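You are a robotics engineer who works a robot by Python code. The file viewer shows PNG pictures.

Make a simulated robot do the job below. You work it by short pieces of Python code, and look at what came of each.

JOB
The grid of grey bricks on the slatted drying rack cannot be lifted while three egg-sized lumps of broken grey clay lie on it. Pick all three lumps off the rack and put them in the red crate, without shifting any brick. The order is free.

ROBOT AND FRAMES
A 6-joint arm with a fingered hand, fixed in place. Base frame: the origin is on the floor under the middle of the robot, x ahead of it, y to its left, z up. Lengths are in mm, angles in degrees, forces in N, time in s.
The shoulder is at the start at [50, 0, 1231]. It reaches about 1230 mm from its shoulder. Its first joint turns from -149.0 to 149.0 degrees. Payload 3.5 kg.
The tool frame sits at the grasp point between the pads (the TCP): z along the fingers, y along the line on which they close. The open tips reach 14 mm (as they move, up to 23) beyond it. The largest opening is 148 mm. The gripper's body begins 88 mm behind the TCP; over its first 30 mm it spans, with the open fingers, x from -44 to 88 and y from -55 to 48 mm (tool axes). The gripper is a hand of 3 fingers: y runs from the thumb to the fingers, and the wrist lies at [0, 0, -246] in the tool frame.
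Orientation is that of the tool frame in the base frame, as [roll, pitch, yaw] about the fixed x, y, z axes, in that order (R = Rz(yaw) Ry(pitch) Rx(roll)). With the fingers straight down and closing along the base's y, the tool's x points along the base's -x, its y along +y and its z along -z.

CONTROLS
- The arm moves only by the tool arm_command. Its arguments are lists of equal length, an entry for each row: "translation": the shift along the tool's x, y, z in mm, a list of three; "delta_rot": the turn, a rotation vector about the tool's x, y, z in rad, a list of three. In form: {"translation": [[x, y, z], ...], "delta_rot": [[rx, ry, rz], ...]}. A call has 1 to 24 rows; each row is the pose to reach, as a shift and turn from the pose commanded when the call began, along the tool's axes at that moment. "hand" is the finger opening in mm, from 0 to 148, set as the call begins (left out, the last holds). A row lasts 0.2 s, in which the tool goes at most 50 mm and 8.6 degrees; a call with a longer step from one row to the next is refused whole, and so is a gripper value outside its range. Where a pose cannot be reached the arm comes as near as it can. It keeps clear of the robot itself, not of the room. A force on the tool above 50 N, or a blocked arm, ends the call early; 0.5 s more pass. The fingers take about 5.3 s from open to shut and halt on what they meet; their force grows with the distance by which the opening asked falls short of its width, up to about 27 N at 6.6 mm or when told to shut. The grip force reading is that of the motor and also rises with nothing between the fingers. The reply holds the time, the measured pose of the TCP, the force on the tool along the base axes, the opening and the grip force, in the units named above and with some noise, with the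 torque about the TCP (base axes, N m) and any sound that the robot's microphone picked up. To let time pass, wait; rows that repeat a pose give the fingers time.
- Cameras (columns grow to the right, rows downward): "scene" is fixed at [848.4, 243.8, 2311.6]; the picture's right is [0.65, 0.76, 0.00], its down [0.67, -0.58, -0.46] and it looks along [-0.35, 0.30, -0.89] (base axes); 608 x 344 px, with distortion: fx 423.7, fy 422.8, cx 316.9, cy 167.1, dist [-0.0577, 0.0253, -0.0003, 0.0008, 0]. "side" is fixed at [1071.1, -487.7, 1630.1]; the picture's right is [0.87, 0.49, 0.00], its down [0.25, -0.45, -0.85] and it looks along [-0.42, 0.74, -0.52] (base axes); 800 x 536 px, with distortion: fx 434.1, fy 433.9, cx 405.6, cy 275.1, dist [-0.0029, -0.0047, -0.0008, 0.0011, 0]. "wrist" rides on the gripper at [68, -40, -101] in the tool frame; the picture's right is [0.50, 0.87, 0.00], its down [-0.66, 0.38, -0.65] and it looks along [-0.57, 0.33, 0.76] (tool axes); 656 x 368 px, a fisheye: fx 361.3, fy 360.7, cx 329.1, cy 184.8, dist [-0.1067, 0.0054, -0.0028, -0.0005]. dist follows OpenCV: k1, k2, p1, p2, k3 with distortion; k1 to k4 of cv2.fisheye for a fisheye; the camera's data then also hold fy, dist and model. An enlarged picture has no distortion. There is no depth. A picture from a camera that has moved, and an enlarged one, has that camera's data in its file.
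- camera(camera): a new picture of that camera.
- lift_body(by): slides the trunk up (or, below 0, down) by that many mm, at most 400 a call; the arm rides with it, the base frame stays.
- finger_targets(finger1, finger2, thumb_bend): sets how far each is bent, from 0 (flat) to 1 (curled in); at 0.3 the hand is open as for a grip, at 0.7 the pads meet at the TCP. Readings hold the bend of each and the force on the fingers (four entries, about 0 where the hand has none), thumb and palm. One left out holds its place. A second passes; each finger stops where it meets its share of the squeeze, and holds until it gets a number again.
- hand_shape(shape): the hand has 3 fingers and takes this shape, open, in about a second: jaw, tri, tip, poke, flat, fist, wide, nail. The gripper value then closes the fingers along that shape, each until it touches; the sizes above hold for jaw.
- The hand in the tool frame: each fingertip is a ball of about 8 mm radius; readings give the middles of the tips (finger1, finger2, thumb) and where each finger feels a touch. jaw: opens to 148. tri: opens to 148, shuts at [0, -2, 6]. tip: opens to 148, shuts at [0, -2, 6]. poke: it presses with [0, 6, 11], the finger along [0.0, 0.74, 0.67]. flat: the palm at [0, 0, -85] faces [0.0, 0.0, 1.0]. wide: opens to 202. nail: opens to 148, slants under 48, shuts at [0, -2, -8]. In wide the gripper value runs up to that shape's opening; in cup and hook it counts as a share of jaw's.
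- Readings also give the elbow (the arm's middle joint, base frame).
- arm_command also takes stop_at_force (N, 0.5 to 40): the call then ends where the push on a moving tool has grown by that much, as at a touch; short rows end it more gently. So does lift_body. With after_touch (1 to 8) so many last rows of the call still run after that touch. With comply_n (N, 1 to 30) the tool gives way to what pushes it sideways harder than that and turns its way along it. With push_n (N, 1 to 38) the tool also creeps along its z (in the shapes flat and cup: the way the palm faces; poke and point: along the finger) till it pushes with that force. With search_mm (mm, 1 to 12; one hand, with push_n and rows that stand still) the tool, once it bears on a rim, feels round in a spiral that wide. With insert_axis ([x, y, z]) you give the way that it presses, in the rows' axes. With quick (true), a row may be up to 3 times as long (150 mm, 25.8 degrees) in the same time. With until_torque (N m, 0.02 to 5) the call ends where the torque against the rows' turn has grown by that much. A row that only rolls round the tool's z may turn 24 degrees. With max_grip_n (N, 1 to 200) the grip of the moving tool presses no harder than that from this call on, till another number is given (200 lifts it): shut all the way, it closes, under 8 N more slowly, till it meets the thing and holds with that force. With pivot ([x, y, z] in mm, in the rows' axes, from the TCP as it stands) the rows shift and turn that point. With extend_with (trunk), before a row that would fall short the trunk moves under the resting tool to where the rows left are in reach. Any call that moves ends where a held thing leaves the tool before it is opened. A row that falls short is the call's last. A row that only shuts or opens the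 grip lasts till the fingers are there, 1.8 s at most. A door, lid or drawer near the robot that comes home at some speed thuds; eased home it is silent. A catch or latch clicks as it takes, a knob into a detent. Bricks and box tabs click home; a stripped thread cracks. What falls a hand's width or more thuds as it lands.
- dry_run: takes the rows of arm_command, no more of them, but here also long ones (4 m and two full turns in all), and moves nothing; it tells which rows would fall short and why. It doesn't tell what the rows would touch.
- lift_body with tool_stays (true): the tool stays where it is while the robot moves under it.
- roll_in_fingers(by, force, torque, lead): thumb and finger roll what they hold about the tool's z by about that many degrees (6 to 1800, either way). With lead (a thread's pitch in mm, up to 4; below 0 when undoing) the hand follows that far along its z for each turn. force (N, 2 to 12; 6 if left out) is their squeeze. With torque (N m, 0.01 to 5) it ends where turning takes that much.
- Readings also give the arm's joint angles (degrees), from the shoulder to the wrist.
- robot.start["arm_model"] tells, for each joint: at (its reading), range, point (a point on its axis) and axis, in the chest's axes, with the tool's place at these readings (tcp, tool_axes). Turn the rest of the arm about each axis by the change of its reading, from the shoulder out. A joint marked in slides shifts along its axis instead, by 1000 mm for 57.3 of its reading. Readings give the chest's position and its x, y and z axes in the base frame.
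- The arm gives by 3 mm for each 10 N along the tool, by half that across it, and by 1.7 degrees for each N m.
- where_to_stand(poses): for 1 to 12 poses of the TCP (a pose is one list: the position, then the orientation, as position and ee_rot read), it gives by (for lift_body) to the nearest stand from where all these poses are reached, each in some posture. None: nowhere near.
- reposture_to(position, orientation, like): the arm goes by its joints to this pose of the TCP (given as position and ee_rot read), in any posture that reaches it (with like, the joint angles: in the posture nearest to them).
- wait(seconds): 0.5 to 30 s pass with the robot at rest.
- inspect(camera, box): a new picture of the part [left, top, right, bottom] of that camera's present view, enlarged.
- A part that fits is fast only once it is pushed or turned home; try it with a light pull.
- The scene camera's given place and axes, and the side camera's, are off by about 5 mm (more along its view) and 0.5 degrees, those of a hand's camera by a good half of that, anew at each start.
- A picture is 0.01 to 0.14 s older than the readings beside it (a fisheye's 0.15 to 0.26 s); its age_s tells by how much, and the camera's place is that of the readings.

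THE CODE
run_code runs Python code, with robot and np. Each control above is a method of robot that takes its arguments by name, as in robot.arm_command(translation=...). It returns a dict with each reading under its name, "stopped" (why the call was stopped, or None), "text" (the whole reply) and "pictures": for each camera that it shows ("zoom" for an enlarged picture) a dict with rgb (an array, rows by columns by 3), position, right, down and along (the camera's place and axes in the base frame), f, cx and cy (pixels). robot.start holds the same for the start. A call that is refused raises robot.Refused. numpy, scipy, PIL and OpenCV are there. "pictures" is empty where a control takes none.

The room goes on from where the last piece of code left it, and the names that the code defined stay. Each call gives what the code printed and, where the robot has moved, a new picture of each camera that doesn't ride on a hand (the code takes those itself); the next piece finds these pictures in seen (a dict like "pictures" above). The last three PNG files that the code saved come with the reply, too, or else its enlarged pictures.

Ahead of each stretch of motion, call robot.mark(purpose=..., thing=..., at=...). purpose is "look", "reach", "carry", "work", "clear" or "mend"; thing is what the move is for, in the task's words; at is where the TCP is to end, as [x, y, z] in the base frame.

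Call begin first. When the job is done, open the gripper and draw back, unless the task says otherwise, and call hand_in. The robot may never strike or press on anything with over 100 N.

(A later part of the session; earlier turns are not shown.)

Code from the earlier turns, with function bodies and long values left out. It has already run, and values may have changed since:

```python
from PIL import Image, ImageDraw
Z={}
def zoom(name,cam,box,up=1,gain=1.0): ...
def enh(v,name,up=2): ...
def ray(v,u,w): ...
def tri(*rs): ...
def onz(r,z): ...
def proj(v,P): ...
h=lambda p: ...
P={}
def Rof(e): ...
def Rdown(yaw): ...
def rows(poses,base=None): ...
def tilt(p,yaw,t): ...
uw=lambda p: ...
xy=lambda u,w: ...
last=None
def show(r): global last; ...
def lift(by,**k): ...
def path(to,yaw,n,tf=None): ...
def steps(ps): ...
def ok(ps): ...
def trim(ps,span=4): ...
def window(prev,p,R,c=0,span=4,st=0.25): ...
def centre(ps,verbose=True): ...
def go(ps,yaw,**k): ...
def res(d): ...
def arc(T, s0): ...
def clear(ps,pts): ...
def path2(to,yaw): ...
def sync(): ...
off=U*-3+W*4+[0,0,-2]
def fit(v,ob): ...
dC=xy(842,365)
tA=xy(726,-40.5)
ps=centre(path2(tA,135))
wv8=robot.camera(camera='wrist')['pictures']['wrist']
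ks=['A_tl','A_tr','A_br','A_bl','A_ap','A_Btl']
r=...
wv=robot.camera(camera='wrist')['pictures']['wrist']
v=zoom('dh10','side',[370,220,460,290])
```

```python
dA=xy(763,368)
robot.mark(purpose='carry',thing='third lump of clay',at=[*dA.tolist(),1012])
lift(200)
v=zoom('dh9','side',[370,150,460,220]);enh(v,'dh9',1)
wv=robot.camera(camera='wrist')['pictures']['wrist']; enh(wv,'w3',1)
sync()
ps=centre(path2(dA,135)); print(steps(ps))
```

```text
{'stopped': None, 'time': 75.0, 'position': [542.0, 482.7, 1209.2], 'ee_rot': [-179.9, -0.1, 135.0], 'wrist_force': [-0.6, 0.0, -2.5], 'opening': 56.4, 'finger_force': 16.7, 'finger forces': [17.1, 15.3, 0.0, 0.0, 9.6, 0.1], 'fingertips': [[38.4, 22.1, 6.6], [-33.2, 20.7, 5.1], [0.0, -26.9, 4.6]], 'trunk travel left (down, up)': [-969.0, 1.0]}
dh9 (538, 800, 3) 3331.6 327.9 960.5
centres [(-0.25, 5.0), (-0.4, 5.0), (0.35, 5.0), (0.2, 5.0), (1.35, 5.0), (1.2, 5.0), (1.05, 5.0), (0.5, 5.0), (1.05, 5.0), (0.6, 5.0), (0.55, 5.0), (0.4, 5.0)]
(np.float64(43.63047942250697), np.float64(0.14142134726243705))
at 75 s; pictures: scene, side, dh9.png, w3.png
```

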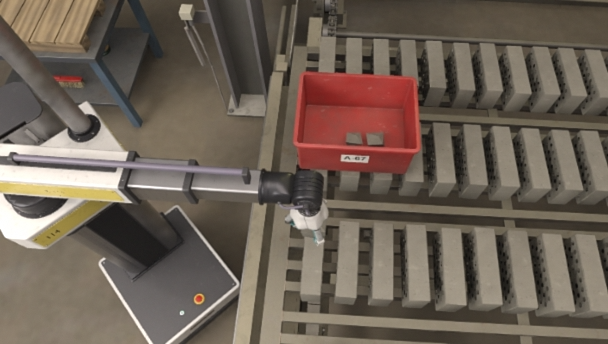

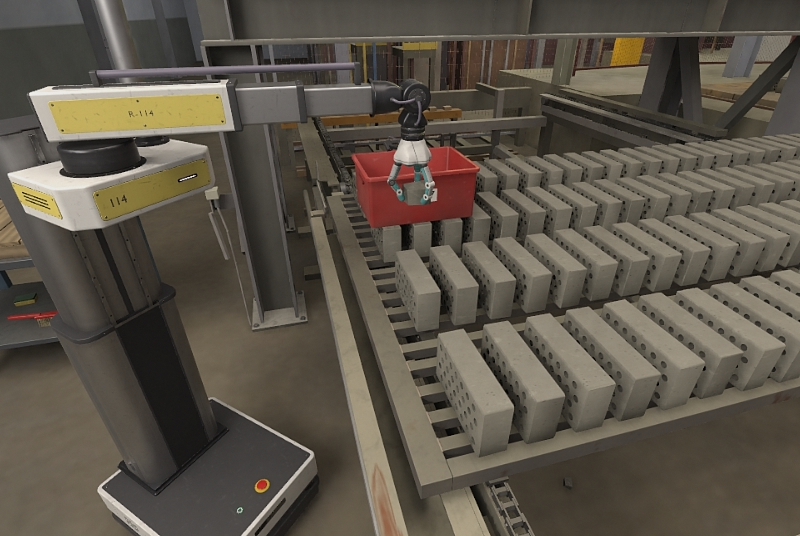

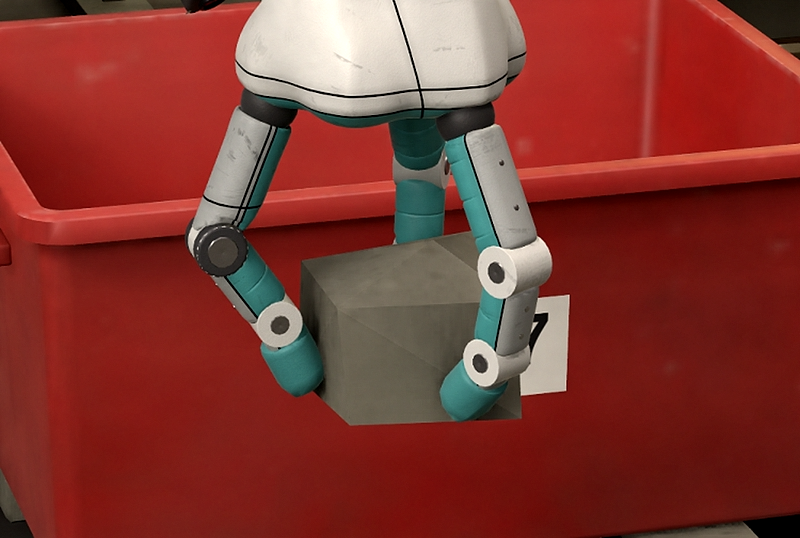

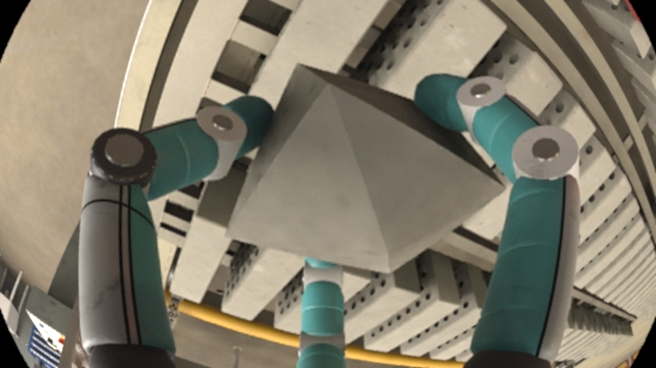

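```python
robot.mark(purpose='carry',thing='third lump of clay',at=[*dA.tolist(),1012])
go(ps,135)
print(uw(np.array(last['position'])))
assert np.linalg.norm(np.array(last['position'][:2])-dA)<5 and last['opening']>48
lift(1030-last['position'][2])
assert not last['stopped']
lift(1007-last['position'][2],stop_at_force=4)
wv=robot.camera(camera='wrist')['pictures']['wrist']; enh(wv,'w5',1)
v=zoom('sc2','scene',[280,60,440,185]);enh(v,'sc2',1)
```

```text
{'stopped': None, 'time': 78.0, 'position': [280.6, 799.0, 1208.5], 'ee_rot': [-180.0, 0.0, 135.0], 'wrist_force': [0.7, 0.5, -3.4], 'opening': 55.7, 'finger_force': 16.7, 'finger forces': [17.9, 16.5, 0.1, 0.0, 6.3, 0.1], 'fingertips': [[39.2, 22.6, 5.1], [-33.5, 20.9, 5.3], [0.0, -26.9, 4.6]], 'trunk travel left (down, up)': [-969.0, 1.0]}
[ 763.4  366.6 1208.5]
{'stopped': None, 'time': 80.6, 'position': [280.1, 799.0, 1029.9], 'ee_rot': [-179.9, 0.0, 135.0], 'wrist_force': [-0.5, 0.4, -2.1], 'opening': 57.2, 'finger_force': 16.6, 'finger forces': [17.6, 16.6, 0.1, 0.1, 5.8, 0.1], 'fingertips': [[38.8, 24.0, 5.6], [-33.5, 20.9, 5.3], [0.0, -26.9, 4.6]], 'trunk travel left (down, up)': [-790.0, 180.0]}
{'stopped': 'the force on the tool changed by as much as was asked; the commanded pose is now the measured one', 'time': 82.6, 'position': [280.4, 799.9, 1012.2], 'ee_rot': [-180.0, 0.0, 135.0], 'wrist_force': [0.1, 0.4, -3.2], 'opening': 57.3, 'finger_force': 17.1, 'finger forces': [18.2, 17.3, 0.0, 0.1, 5.3, 0.1], 'fingertips': [[39.3, 24.2, 4.7], [-35.0, 21.0, 5.1], [0.0, -26.9, 4.6]], 'trunk travel left (down, up)': [-772.0, 198.0]}
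sc2 (346, 608, 3) 1160.6 184.8 296.1
at 83 s; pictures: scene, side, w5.png, sc2.png
```

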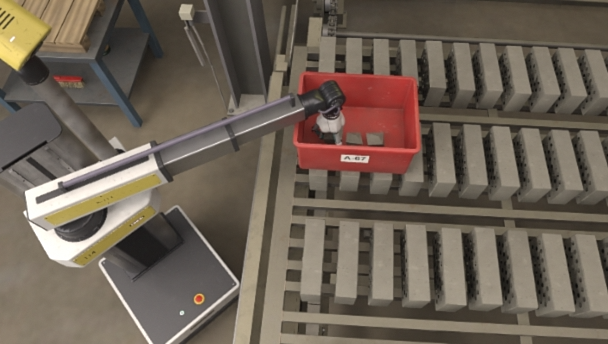

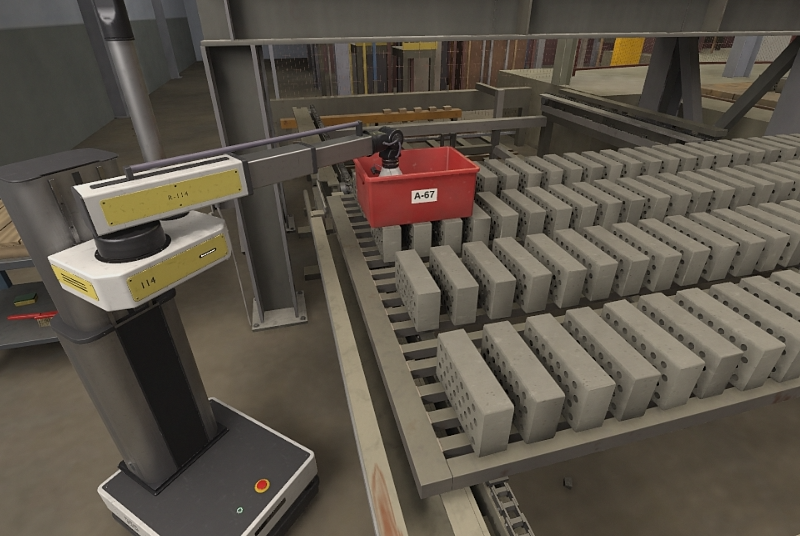

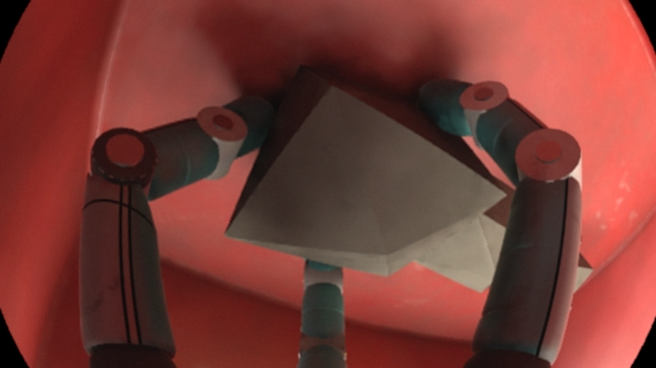

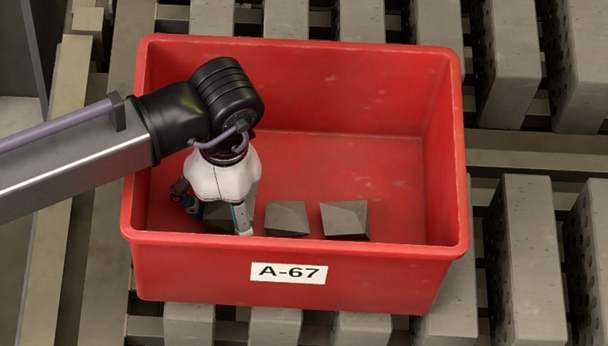

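```python
end=xy(510,215)
robot.mark(purpose='clear',thing='third lump of clay',at=[*end.tolist(),1208])
r=robot.arm_command(translation=[[0,0,0]],delta_rot=[[0,0,0]],hand=104); show(r)
assert r['opening']>90 and max(r['finger forces'])<1.5
lift(197); assert not last['stopped']
wv=robot.camera(camera='wrist')['pictures']['wrist']; enh(wv,'w6',1)
sync()
ps=centre(path(end,135,11)); print(steps(ps))
go(ps,135)
v=zoom('sc3','scene',[280,60,440,185])
a=zoom('s0e','scene',[285,205,415,315]); b=zoom('d0e','side',[380,225,520,335]); c=zoom('dce','side',[340,135,495,240])
def dif(x,y):
    x=x['rgb'].astype(float);y=y['rgb'].astype(float); y=y*x.mean()/y.mean()
    return np.clip(np.abs(x-y)*4,0,255).astype(np.uint8)
Image.fromarray(np.vstack([np.hstack([v['rgb'],dif(v,Z['sc'])]),np.hstack([a['rgb'],dif(a,Z['s0'])])])).save('cmp1.png')
Image.fromarray(np.vstack([np.hstack([b['rgb'],dif(b,Z['d0'])]),np.hstack([c['rgb'],dif(c,Z['dc'])])])).save('cmp2.png')
```

```text
{'stopped': None, 'time': 84.5, 'position': [280.5, 800.0, 1012.3], 'ee_rot': [-180.0, 0.0, 135.0], 'wrist_force': [-0.4, 0.1, 0.7], 'opening': 109.9, 'finger_force': 0.1, 'finger forces': [0.1, 0.0, 0.0, 0.1, 0.0, 0.0], 'fingertips': [[56.5, 33.0, 6.5], [-52.6, 31.2, 6.1], [0.8, -60.7, 6.0]], 'trunk travel left (down, up)': [-772.0, 198.0]}
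{'stopped': None, 'time': 87.2, 'position': [281.0, 800.6, 1208.8], 'ee_rot': [-180.0, 0.0, 135.0], 'wrist_force': [-0.4, 0.2, -0.1], 'opening': 104.7, 'finger_force': 0.0, 'finger forces': [0.1, 0.0, 0.1, 0.1, 0.0, 0.0], 'fingertips': [[52.1, 30.1, 5.5], [-53.0, 29.9, 5.5], [0.8, -60.7, 6.0]], 'trunk travel left (down, up)': [-969.0, 1.0]}
centres [(-0.15, 5.0), (-0.2, 5.0), (0.25, 5.0), (0.3, 5.0), (1.25, 5.0), (1.1, 5.0), (1.05, 5.0), (0.6, 5.0), (0.95, 5.0), (0.6, 5.0), (0.55, 5.0)]
(np.float64(42.25509178941533), np.float64(1.4033418597069752e-14))
{'stopped': None, 'time': 89.8, 'position': [207.6, 511.8, 1207.8], 'ee_rot': [-180.0, 0.0, 135.0], 'wrist_force': [-0.4, -0.5, -0.6], 'opening': 104.7, 'finger_force': 0.1, 'finger forces': [0.0, 0.1, 0.1, 0.0, 0.0, 0.0], 'fingertips': [[52.1, 30.1, 5.5], [-53.0, 29.9, 5.5], [0.8, -60.7, 6.0]], 'trunk travel left (down, up)': [-969.0, 1.0]}
sc3 (346, 608, 3) 1160.6 184.8 296.1
s0e (346, 608, 3) 1311.1 200.5 -117.7
d0e (538, 800, 3) 2120.2 183.3 244.7
dce (538, 800, 3) 2221.0 339.5 717.1
at 90 s; pictures: scene, side, w6.png, cmp1.png, cmp2.png
```

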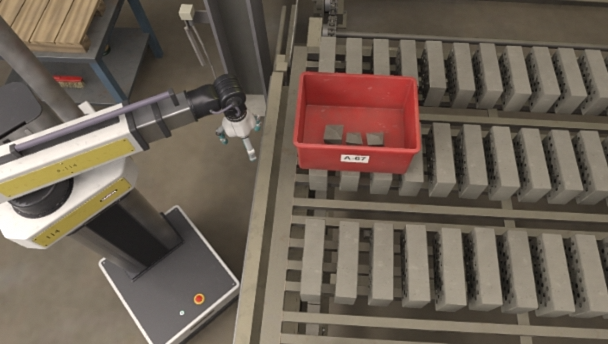

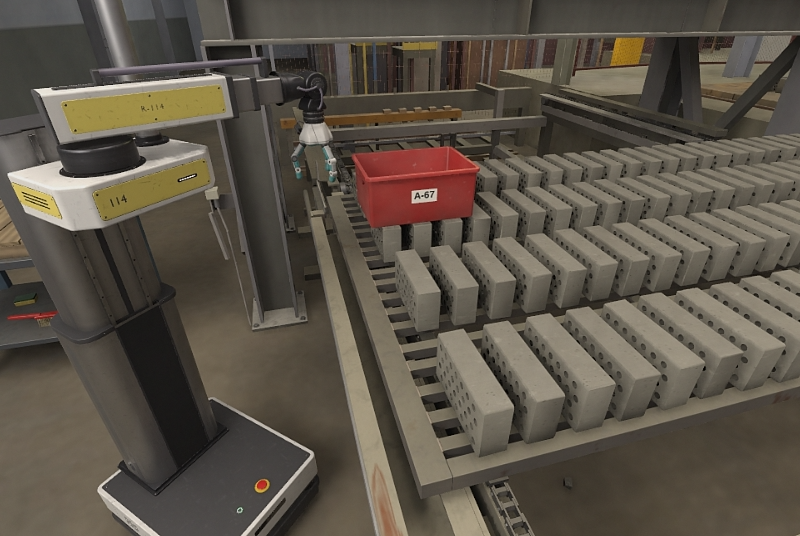

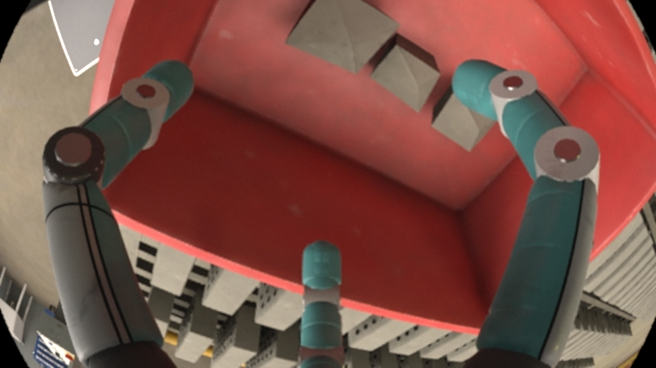

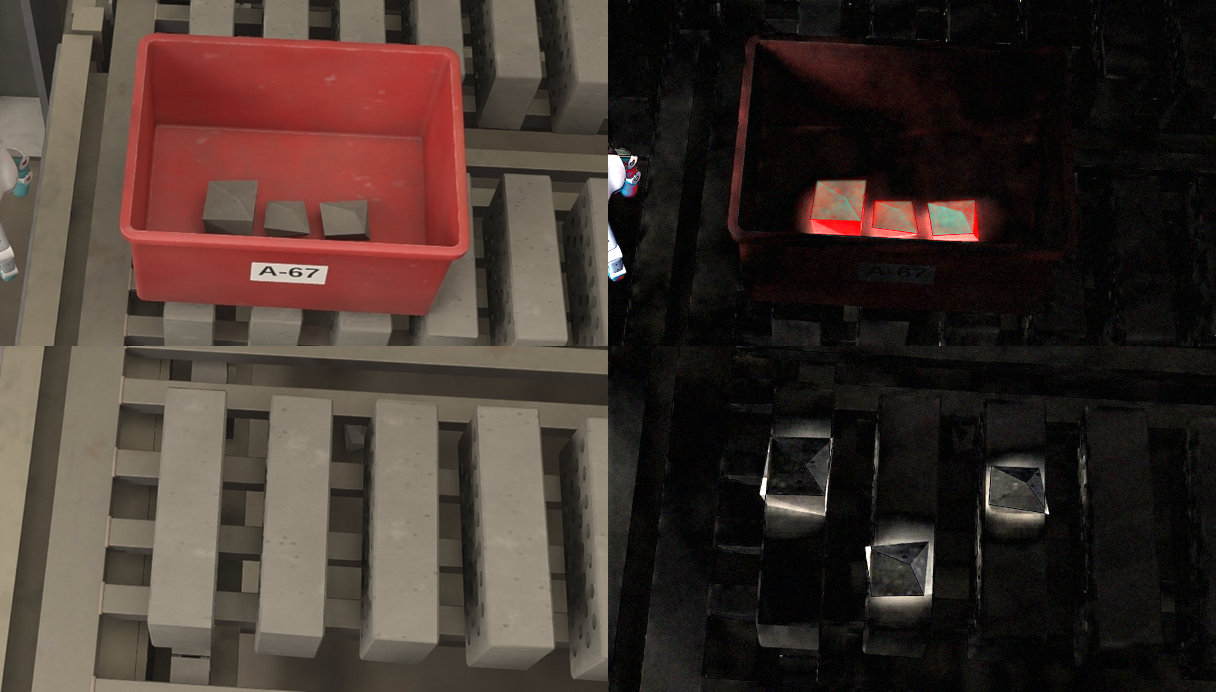

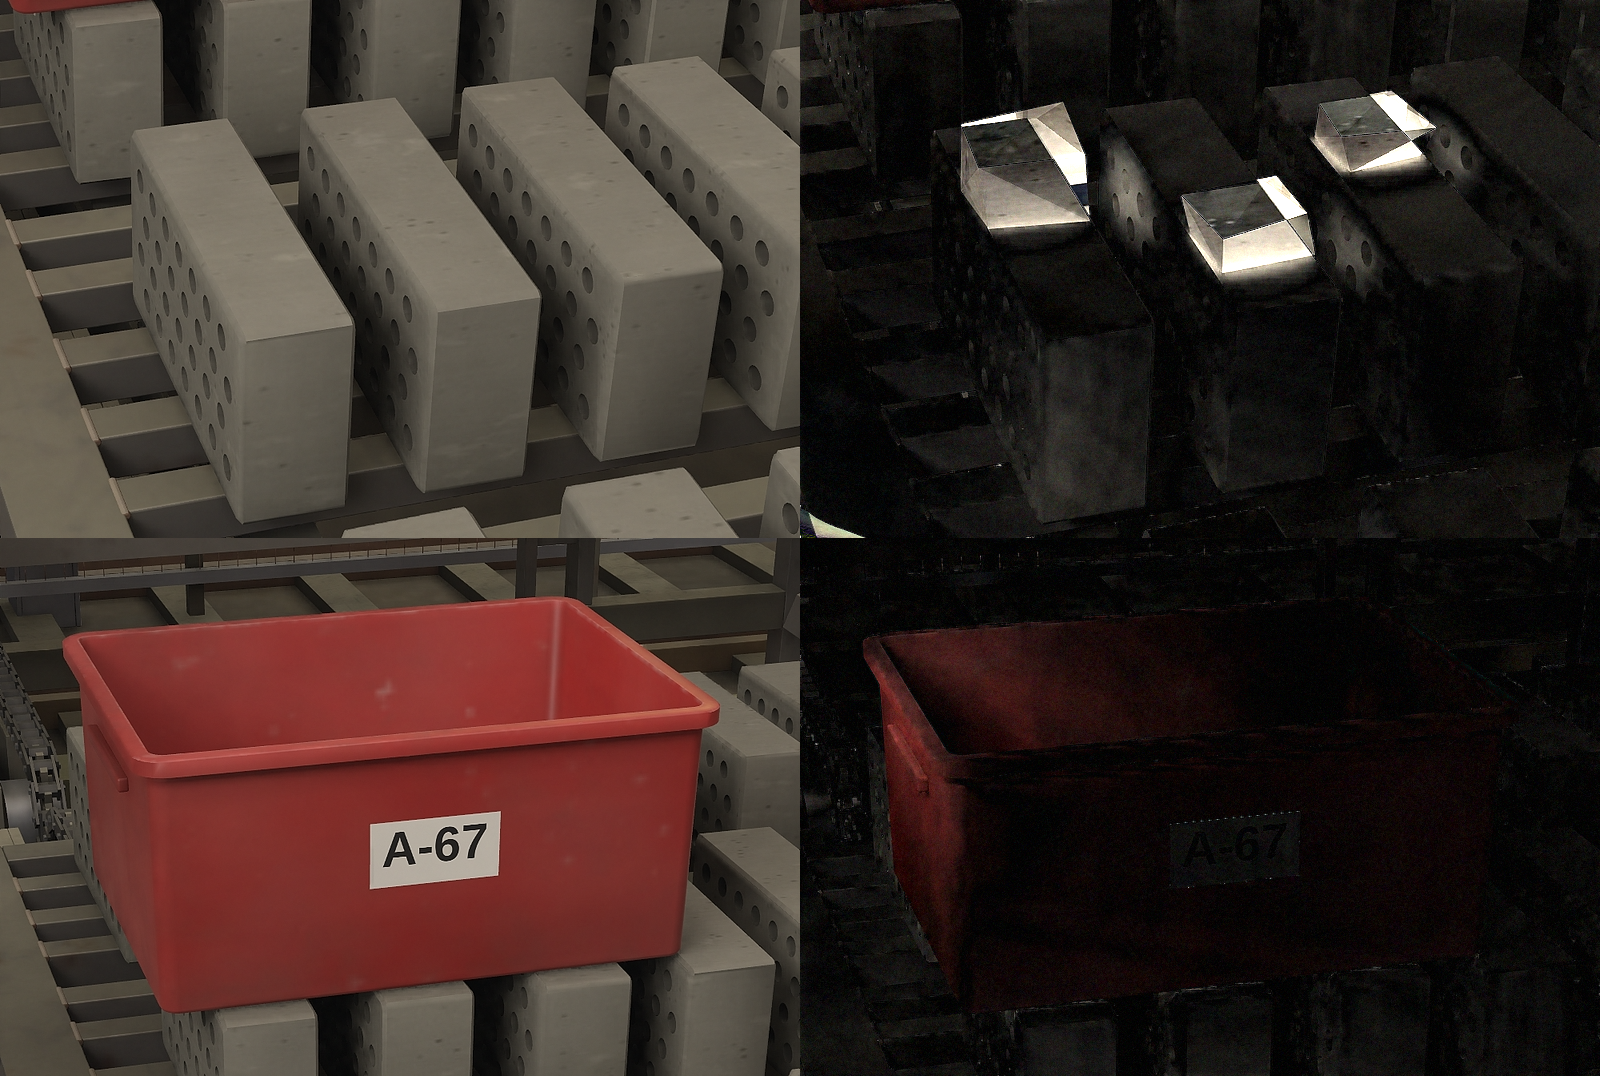

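Request:
hand_in()

```text
Handed in.
```

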